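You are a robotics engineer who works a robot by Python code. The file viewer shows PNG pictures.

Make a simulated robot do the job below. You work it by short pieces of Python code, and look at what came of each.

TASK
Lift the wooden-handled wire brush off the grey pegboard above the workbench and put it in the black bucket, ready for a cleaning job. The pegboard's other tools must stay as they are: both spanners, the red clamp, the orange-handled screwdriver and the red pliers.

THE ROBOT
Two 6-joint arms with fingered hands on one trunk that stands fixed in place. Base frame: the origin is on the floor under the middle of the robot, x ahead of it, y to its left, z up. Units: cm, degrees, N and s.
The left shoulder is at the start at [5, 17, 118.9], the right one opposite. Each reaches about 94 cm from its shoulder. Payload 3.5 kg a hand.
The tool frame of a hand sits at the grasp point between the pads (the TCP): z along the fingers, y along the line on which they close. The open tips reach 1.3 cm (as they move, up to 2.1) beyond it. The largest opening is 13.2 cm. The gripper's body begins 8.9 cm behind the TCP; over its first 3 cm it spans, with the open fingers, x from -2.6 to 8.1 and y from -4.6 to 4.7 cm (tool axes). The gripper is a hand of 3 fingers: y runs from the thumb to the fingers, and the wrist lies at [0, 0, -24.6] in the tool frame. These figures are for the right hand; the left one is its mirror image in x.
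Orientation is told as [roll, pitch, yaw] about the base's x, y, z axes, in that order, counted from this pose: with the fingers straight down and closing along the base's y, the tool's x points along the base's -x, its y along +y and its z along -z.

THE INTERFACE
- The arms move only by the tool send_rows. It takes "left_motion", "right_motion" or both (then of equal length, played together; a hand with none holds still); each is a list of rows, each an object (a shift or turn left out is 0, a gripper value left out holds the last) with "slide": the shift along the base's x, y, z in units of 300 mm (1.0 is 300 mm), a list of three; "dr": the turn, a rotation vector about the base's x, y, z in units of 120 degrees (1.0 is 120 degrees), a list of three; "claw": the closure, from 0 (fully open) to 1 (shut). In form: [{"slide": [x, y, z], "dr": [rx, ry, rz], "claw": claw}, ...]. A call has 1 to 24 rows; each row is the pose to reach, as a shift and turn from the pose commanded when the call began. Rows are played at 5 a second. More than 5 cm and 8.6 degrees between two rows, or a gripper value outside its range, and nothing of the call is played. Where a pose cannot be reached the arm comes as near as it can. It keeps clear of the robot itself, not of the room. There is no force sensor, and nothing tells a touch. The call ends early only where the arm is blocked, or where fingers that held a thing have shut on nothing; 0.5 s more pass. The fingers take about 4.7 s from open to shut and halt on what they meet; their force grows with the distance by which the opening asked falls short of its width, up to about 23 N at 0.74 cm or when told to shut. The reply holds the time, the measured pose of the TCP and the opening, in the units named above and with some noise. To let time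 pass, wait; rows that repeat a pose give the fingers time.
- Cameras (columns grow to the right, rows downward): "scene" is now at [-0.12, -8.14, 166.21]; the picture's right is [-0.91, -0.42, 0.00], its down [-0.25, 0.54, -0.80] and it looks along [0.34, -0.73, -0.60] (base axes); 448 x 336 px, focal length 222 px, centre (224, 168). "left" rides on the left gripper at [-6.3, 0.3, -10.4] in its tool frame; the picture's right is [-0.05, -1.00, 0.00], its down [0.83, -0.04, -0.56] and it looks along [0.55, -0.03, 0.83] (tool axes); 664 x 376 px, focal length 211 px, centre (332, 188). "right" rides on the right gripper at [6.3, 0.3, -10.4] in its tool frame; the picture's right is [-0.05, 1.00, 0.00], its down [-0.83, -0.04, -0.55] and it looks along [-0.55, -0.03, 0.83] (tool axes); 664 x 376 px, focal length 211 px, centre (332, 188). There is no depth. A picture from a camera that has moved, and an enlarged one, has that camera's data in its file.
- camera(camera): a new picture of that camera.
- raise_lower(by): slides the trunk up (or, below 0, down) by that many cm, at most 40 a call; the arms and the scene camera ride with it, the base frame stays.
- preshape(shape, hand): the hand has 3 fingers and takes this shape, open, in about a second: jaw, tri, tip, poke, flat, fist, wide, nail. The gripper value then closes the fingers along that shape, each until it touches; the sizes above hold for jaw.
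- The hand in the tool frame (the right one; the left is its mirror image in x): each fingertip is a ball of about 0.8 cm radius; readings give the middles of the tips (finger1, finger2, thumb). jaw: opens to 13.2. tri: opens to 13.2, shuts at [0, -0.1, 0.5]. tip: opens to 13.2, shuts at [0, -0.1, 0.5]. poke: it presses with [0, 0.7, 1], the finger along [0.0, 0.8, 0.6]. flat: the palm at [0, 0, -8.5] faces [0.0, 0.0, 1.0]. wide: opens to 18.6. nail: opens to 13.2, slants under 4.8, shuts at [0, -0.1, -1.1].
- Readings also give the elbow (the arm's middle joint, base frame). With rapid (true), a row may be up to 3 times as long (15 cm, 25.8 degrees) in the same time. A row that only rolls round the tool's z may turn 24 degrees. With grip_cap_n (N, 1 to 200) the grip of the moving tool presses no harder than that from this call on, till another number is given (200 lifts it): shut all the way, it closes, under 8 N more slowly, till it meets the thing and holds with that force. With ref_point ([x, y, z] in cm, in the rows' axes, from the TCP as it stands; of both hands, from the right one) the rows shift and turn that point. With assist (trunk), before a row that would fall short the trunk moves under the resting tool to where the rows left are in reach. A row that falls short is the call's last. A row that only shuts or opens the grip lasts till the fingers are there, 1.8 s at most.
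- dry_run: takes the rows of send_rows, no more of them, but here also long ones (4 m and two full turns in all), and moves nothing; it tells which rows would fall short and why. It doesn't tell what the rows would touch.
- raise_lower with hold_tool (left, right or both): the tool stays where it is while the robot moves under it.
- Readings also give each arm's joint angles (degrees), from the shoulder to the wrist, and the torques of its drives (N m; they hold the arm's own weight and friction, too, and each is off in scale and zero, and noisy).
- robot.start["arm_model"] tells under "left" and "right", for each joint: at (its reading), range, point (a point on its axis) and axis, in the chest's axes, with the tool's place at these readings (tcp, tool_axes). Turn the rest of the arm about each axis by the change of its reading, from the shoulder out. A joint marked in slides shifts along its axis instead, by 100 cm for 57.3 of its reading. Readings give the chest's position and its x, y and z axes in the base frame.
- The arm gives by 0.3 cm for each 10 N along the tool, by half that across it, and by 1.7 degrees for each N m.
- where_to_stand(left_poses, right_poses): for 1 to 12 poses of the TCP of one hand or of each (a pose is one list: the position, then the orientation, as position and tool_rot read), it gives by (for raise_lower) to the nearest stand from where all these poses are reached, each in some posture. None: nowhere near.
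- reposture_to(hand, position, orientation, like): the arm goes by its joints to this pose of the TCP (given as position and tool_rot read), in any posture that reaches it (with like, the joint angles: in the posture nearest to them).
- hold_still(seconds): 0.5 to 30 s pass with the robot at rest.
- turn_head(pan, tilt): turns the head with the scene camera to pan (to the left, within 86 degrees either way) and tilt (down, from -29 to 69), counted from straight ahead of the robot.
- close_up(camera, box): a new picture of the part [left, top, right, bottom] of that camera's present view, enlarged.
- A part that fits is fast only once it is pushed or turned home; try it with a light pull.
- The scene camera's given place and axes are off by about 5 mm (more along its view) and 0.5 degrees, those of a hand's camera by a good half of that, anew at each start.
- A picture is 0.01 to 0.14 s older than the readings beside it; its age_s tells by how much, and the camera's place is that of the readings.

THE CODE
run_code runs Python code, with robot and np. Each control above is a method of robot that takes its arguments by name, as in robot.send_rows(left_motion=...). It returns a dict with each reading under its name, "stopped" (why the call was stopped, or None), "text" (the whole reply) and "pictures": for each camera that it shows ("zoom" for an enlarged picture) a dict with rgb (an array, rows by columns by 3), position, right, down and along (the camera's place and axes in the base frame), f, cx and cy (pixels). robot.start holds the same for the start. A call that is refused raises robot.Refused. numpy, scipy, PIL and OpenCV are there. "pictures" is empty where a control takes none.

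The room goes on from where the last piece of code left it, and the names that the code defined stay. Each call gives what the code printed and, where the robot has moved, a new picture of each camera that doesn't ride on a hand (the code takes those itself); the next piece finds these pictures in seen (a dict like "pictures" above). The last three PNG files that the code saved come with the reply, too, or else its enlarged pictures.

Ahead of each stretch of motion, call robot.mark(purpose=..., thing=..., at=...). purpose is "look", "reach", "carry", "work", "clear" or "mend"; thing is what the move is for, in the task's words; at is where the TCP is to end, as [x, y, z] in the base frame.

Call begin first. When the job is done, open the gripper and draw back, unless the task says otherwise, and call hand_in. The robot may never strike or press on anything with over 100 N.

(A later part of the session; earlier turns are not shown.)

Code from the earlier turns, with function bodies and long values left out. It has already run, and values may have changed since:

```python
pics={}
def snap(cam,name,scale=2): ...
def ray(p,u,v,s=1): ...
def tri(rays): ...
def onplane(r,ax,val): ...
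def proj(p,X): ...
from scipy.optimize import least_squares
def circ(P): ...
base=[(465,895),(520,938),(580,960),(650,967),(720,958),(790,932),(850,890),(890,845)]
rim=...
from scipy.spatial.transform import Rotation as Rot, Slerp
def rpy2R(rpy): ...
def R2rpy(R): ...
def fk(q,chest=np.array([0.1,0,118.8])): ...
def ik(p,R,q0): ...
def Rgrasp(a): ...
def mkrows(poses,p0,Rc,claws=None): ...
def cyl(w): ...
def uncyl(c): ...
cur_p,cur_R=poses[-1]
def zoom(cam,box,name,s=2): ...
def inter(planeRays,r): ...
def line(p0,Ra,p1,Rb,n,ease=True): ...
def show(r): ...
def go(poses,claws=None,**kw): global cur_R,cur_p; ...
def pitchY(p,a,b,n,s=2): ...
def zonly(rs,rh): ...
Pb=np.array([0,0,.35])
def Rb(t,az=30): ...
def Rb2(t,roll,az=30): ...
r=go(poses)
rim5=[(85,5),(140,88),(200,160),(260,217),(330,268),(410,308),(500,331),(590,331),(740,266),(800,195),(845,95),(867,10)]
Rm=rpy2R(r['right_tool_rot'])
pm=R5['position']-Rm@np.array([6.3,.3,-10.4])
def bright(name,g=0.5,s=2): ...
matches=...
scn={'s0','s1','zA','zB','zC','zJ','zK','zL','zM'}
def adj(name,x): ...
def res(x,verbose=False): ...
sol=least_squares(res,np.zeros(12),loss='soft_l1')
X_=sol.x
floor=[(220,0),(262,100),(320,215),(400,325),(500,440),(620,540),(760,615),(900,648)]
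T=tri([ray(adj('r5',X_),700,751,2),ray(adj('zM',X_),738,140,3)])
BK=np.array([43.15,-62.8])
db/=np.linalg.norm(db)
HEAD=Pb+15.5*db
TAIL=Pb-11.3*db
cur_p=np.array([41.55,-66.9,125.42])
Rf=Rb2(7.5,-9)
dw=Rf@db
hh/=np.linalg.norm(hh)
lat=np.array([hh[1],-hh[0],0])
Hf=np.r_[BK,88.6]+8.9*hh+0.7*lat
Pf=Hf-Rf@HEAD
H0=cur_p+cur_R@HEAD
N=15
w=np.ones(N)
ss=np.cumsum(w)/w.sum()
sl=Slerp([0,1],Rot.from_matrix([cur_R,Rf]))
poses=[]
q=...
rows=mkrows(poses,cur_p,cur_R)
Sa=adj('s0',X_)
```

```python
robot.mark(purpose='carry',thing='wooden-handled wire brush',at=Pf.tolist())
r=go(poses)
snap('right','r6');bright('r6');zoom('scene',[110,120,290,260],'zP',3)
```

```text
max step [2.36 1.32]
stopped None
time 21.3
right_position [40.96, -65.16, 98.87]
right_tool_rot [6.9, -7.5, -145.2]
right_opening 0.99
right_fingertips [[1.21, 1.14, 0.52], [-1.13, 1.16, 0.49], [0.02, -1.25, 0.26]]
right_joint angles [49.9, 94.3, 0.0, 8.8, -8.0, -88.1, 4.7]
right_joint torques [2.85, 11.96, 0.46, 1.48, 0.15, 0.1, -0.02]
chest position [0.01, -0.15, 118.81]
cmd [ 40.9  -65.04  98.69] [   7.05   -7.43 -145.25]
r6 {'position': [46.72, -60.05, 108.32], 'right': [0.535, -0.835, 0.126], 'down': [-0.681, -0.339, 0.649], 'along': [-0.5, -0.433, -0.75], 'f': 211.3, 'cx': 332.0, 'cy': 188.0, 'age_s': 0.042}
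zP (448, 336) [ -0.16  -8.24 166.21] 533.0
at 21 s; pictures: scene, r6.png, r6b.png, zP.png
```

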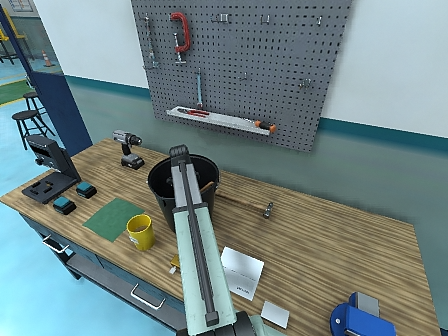

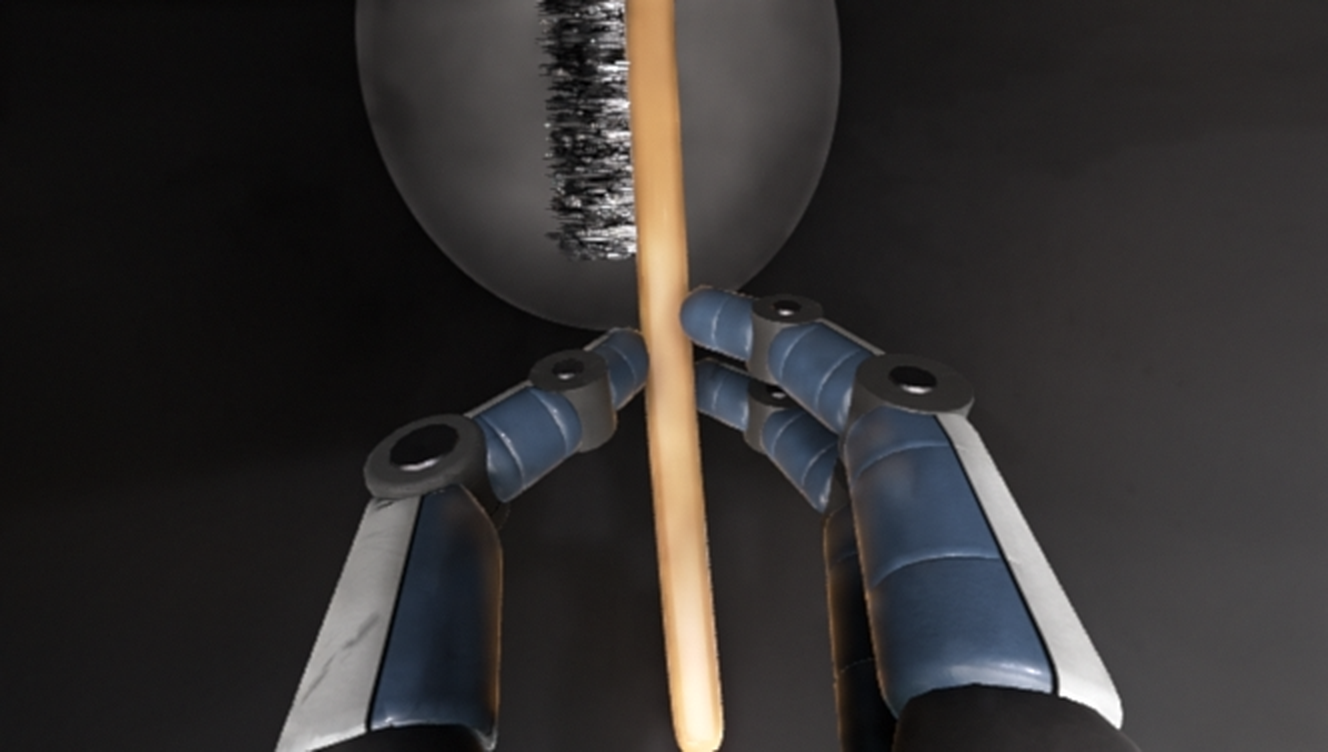

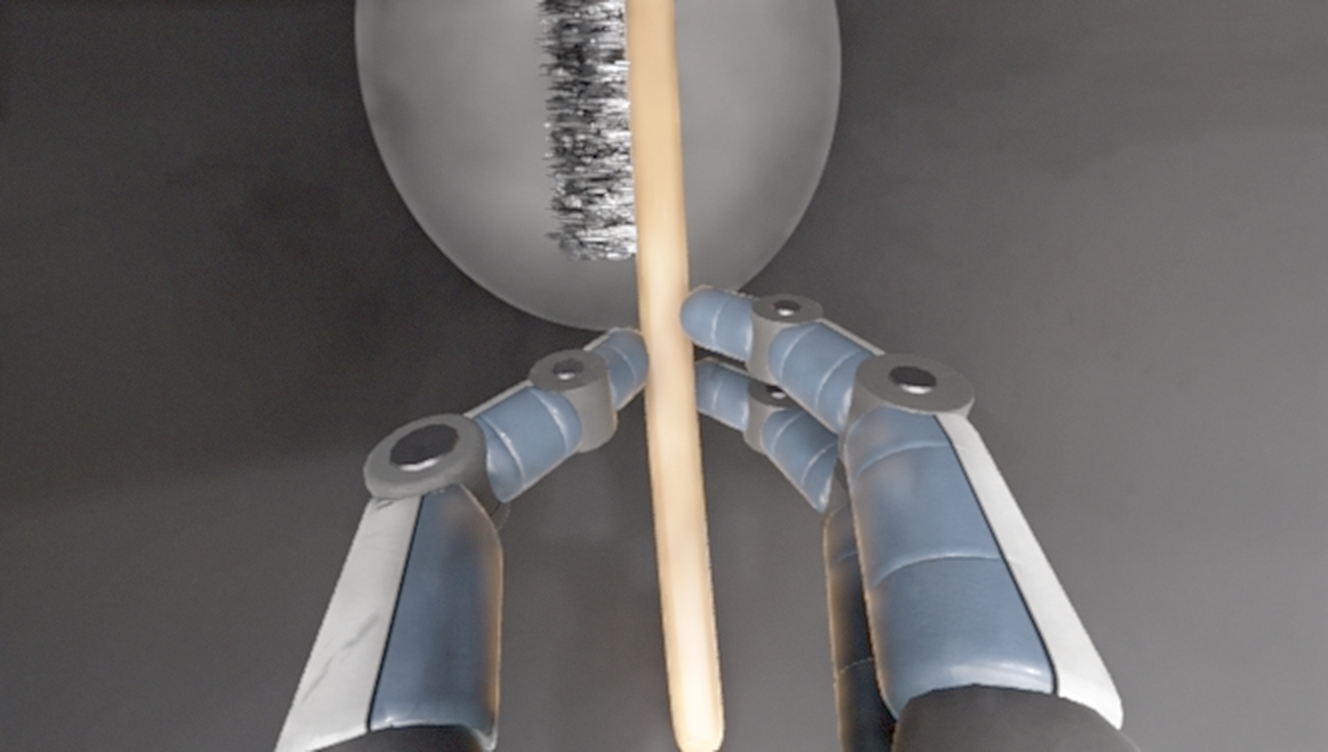

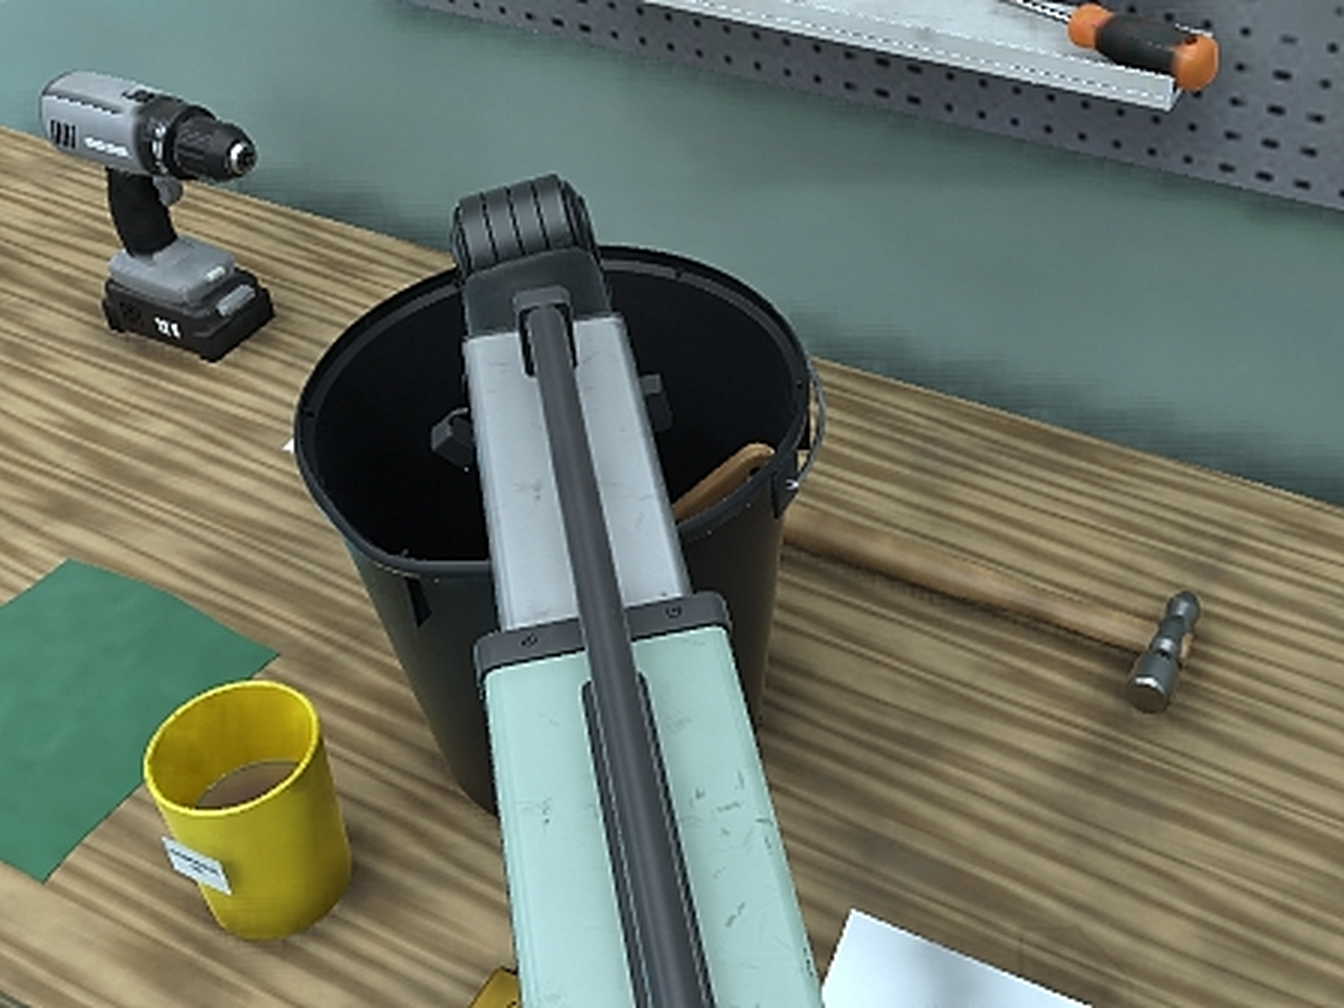

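```python
fl6=[(355,30),(362,110),(390,195),(440,262),(500,304),(580,328),(760,272),(805,205),(832,125),(841,50)]
for z in (86.5,87,87.5,88,88.5): print(z,circ([onplane(ray(adj('r6',X_),*uv,2),2,z) for uv in fl6]),circ([onplane(ray(adj('zN',X_),*uv,2),2,z) for uv in floor]))
Rm=rpy2R(r['right_tool_rot']);pm=pics['r6']['position']-Rm@np.array([6.3,.3,-10.4]);print(pm,pm+Rm@HEAD,pm+Rm@TAIL)
```

```text
86.5 (array([ 42.99, -62.82]), np.float64(10.4019251738225), np.float64(0.1563132108626469)) (array([ 43.16, -62.7 ]), np.float64(10.201049975456332), np.float64(0.02579209890444566))
87 (array([ 43.08, -62.76]), np.float64(10.162256012231897), np.float64(0.15271162215989398)) (array([ 43.21, -62.67]), np.float64(10.092722414870945), np.float64(0.02551820600484888))
87.5 (array([ 43.17, -62.7 ]), np.float64(9.922586850641872), np.float64(0.14911003345713736)) (array([ 43.25, -62.64]), np.float64(9.984394854284988), np.float64(0.025244313105252263))
88 (array([ 43.26, -62.63]), np.float64(9.682917689051413), np.float64(0.1455084447543848)) (array([ 43.3 , -62.62]), np.float64(9.876067293699549), np.float64(0.024970420205656114))
88.5 (array([ 43.34, -62.57]), np.float64(9.443248527461183), np.float64(0.14190685605162723)) (array([ 43.34, -62.59]), np.float64(9.767739733113851), np.float64(0.0246965273060603))
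[ 41.02 -65.17  98.87] [ 51.1  -58.65  88.76] [ 33.66 -70.02 105.64]
at 21 s; pictures: none, as the robot has not moved
```

```python
tgt=cur_p+np.array([0,0,-1.0])+0.15*hh
robot.mark(purpose='carry',thing='wooden-handled wire brush',at=tgt.tolist())
r=go(line(cur_p,cur_R,tgt,cur_R,3))
snap('right','r7')
```

```text
max step [0.41 0.  ]
stopped None
time 22.5
right_position [40.92, -65.12, 97.89]
right_tool_rot [6.9, -7.5, -145.2]
right_opening 0.99
right_fingertips [[1.21, 1.14, 0.52], [-1.13, 1.16, 0.49], [0.02, -1.25, 0.26]]
right_joint angles [49.9, 93.3, 0.0, 8.7, -8.0, -87.0, 4.8]
right_joint torques [2.8, 11.12, 0.74, 0.56, 0.21, 0.21, 0.12]
chest position [0.01, -0.15, 118.81]
cmd [ 41.02 -64.96  97.69] [   7.05   -7.43 -145.25]
r7 {'position': [46.49, -59.93, 107.26], 'right': [0.536, -0.835, 0.125], 'down': [-0.681, -0.34, 0.648], 'along': [-0.499, -0.433, -0.751], 'f': 211.3, 'cx': 332.0, 'cy': 188.0, 'age_s': 0.024}
at 22 s; pictures: scene, r7.png
```

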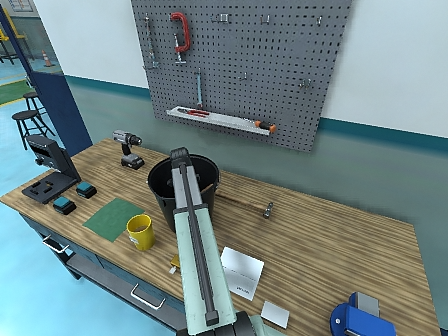

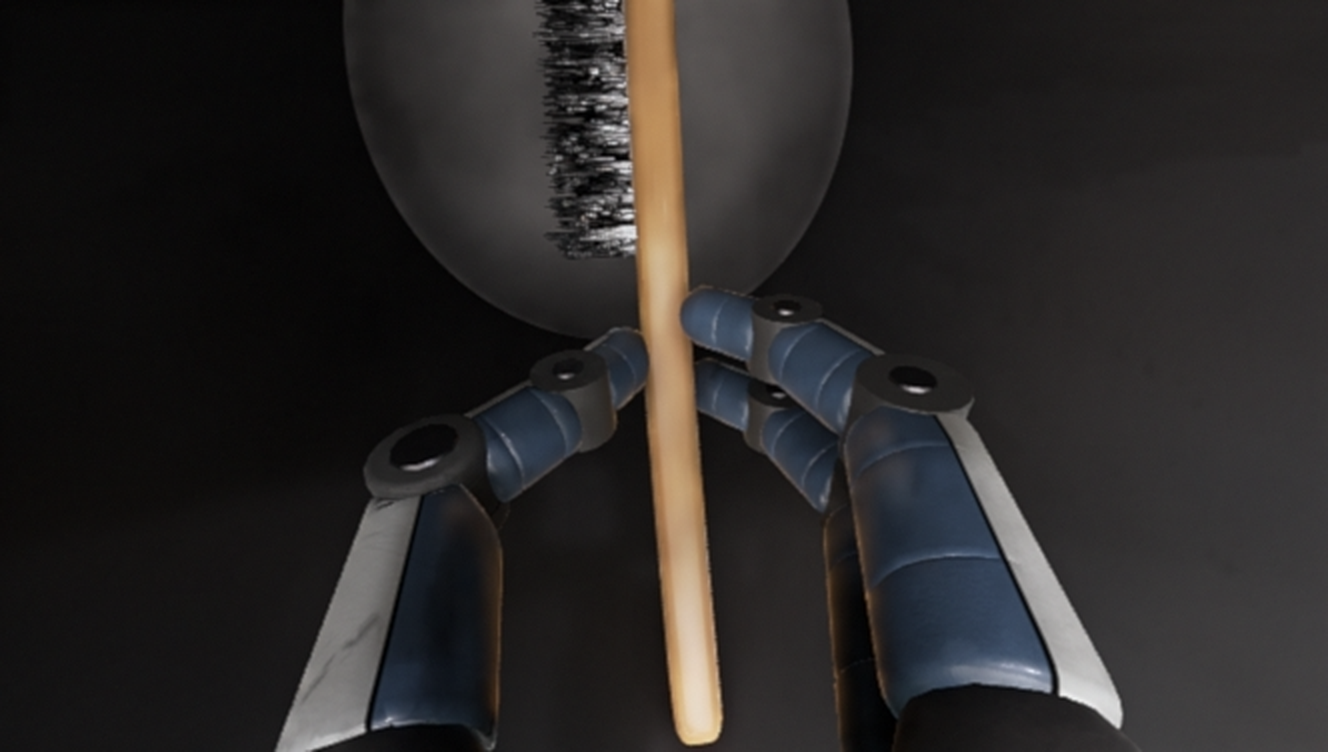

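```python
Pup=np.array([40.5,-62.5,124.0])
robot.mark(purpose='clear',thing='wooden-handled wire brush',at=Pup.tolist())
r=go([(cur_p,cur_R)],[0.55])
snap('right','r8')
```

```text
max step [0 0]
stopped None
time 23.7
right_position [40.93, -65.11, 97.9]
right_tool_rot [6.9, -7.5, -145.2]
right_opening 5.89
right_fingertips [[1.22, 3.78, 0.53], [-1.16, 3.69, 0.53], [-0.04, -3.86, 0.43]]
right_joint angles [49.9, 93.3, 0.0, 8.7, -7.9, -87.0, 4.8]
right_joint torques [2.5, 10.97, 0.66, 0.95, 0.16, 0.13, 0.05]
chest position [0.01, -0.14, 118.81]
cmd [ 41.02 -64.96  97.69] [   7.05   -7.43 -145.25]
r8 {'position': [46.49, -59.92, 107.28], 'right': [0.536, -0.835, 0.126], 'down': [-0.682, -0.34, 0.648], 'along': [-0.498, -0.433, -0.751], 'f': 211.3, 'cx': 332.0, 'cy': 188.0, 'age_s': 0.022}
at 24 s; pictures: scene, r8.png
```

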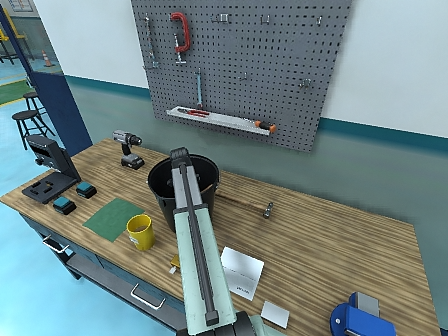

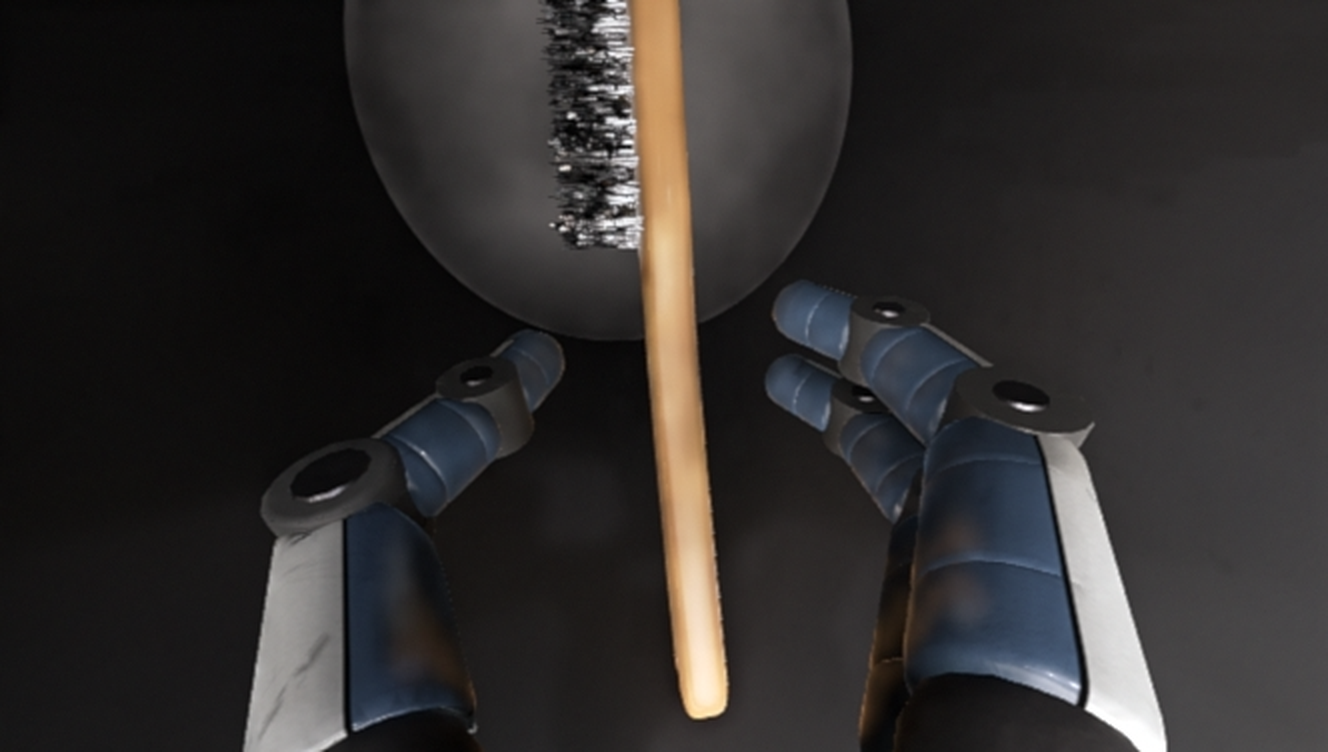

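```python
Pup=np.array([42.0,-63.8,126.0]);Rup=Rb2(7.5,-16)
poses=line(cur_p,cur_R,Pup,Rup,11)
claws=[.55]*5+[.45,.35,.25,.15,.06,0]
t=robot.dry_run(right_motion=mkrows(poses,cur_p,cur_R,claws))['text'];print(t)
if 'every row' in t:
    robot.mark(purpose='clear',thing='wooden-handled wire brush',at=Pup.tolist())
    r=go(poses,claws)
    snap('right','r9');snap('scene','s9',3);zoom('scene',[120,0,360,180],'zQ',3)
```

```text
max step [3.22 0.79]
every row is in reach
right fingertips at the last pose, as now bent (base frame): [[45.3, -66.1, 126.3], [43.4, -67.5, 126.6], [39.5, -61.1, 124.9]]
max step [3.22 0.79]
stopped None
time 26.5
right_position [42.07, -63.94, 125.91]
right_tool_rot [12.5, -7.9, -141.7]
right_opening 13.2
right_fingertips [[1.22, 7.42, 0.59], [-1.18, 7.38, 0.52], [-0.05, -7.62, 0.43]]
right_joint angles [48.2, 119.6, 0.0, 11.9, -8.9, -107.4, -1.0]
right_joint torques [2.67, 11.32, 0.17, 12.44, 0.14, 0.17, 0.03]
chest position [0.01, -0.14, 118.81]
cmd [ 42.  -63.8 126. ] [  12.53   -7.78 -141.57]
r9 {'position': [46.68, -57.75, 135.28], 'right': [0.586, -0.78, 0.22], 'down': [-0.688, -0.337, 0.642], 'along': [-0.427, -0.528, -0.734], 'f': 211.3, 'cx': 332.0, 'cy': 188.0, 'age_s': 0.019}
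s9 {'position': [-0.17, -8.22, 166.21], 'right': [-0.906, -0.424, -0.0], 'down': [-0.254, 0.543, -0.801], 'along': [0.34, -0.725, -0.599], 'f': 222.1, 'cx': 224.0, 'cy': 168.0, 'age_s': 0.023}
zQ (448, 336) [ -0.17  -8.22 166.21] 414.5
at 26 s; pictures: scene, r9.png, s9.png, zQ.png
```

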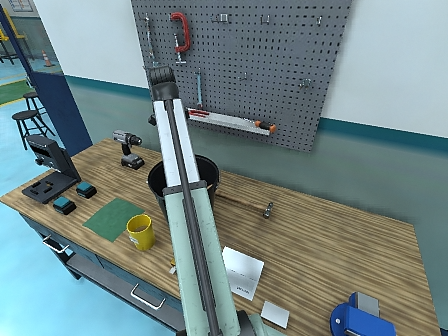

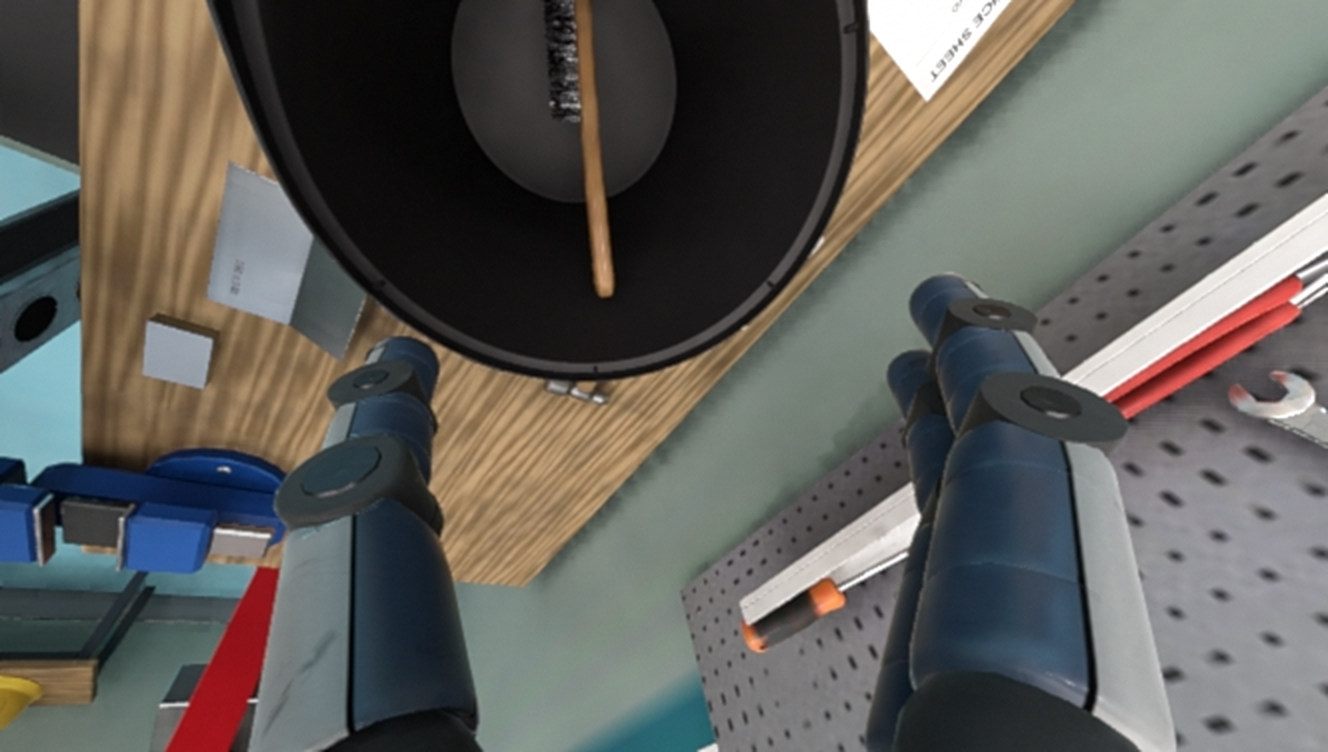

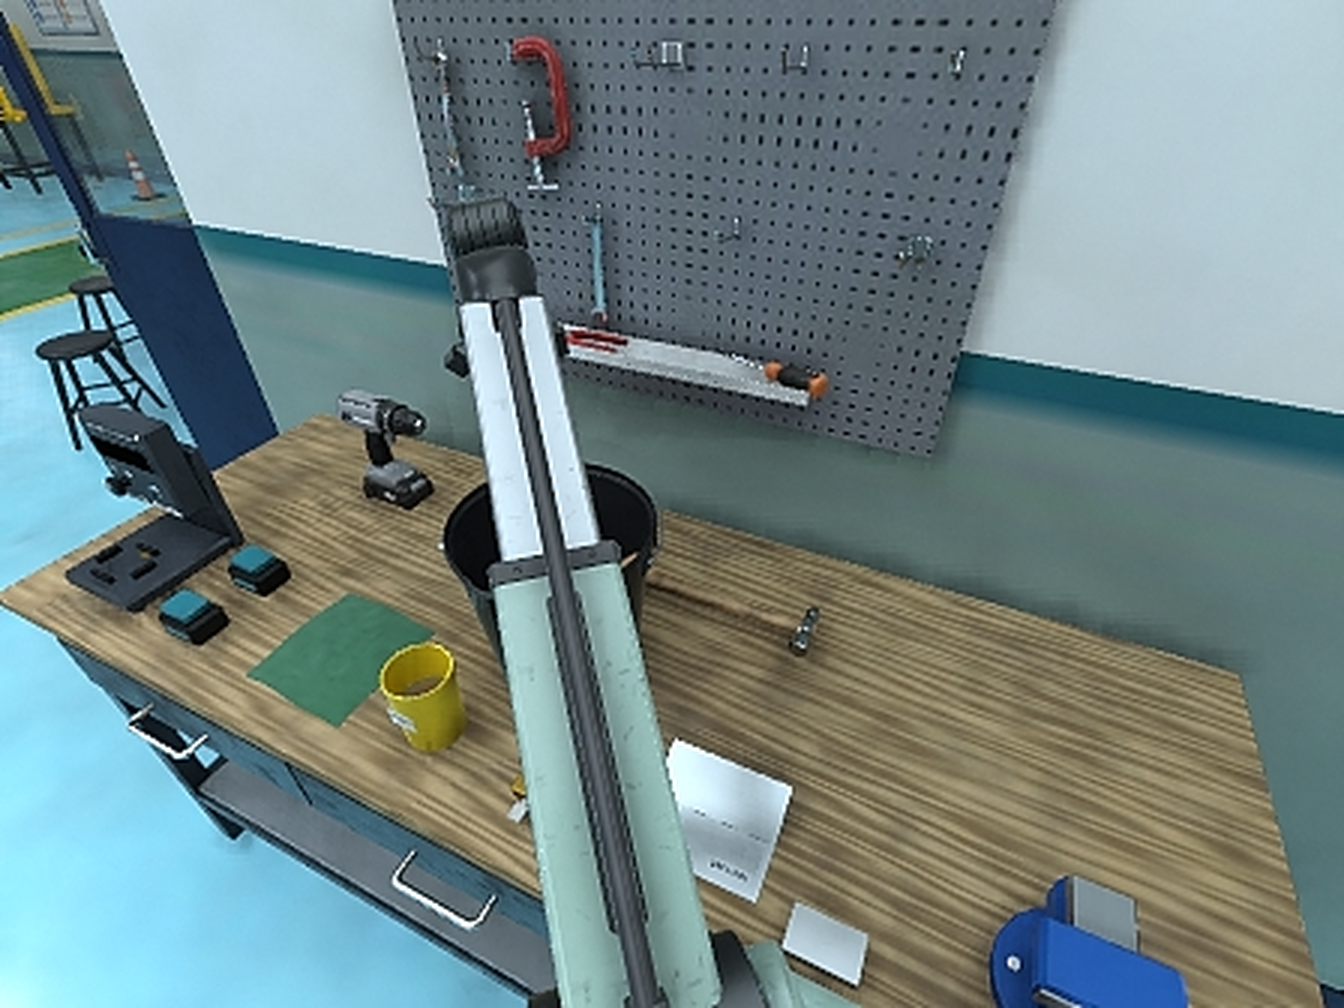

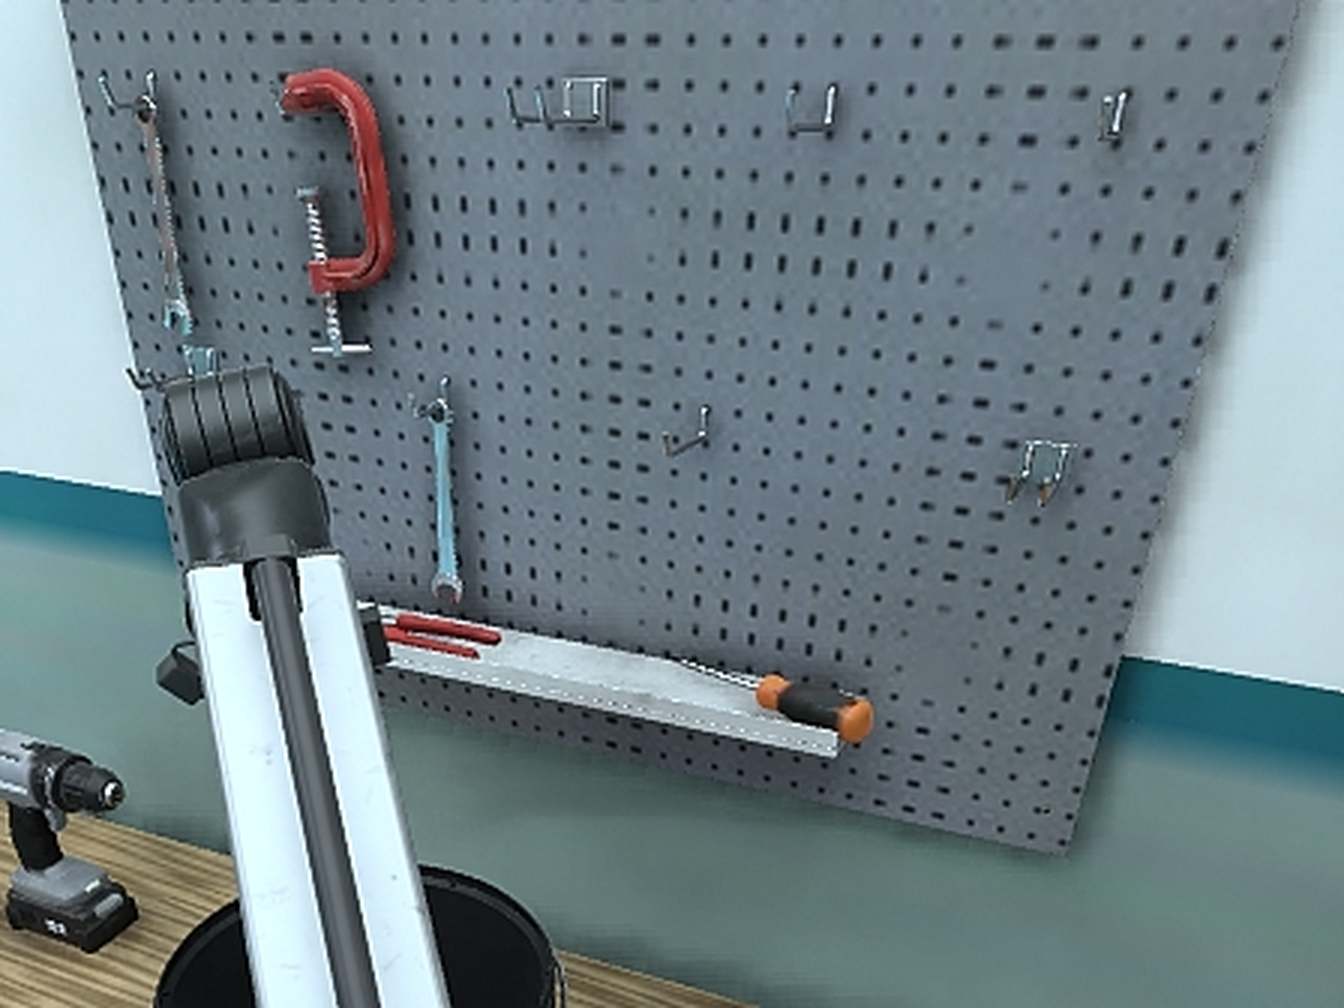

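Request:
hand_in()

```text
Handed in.
```

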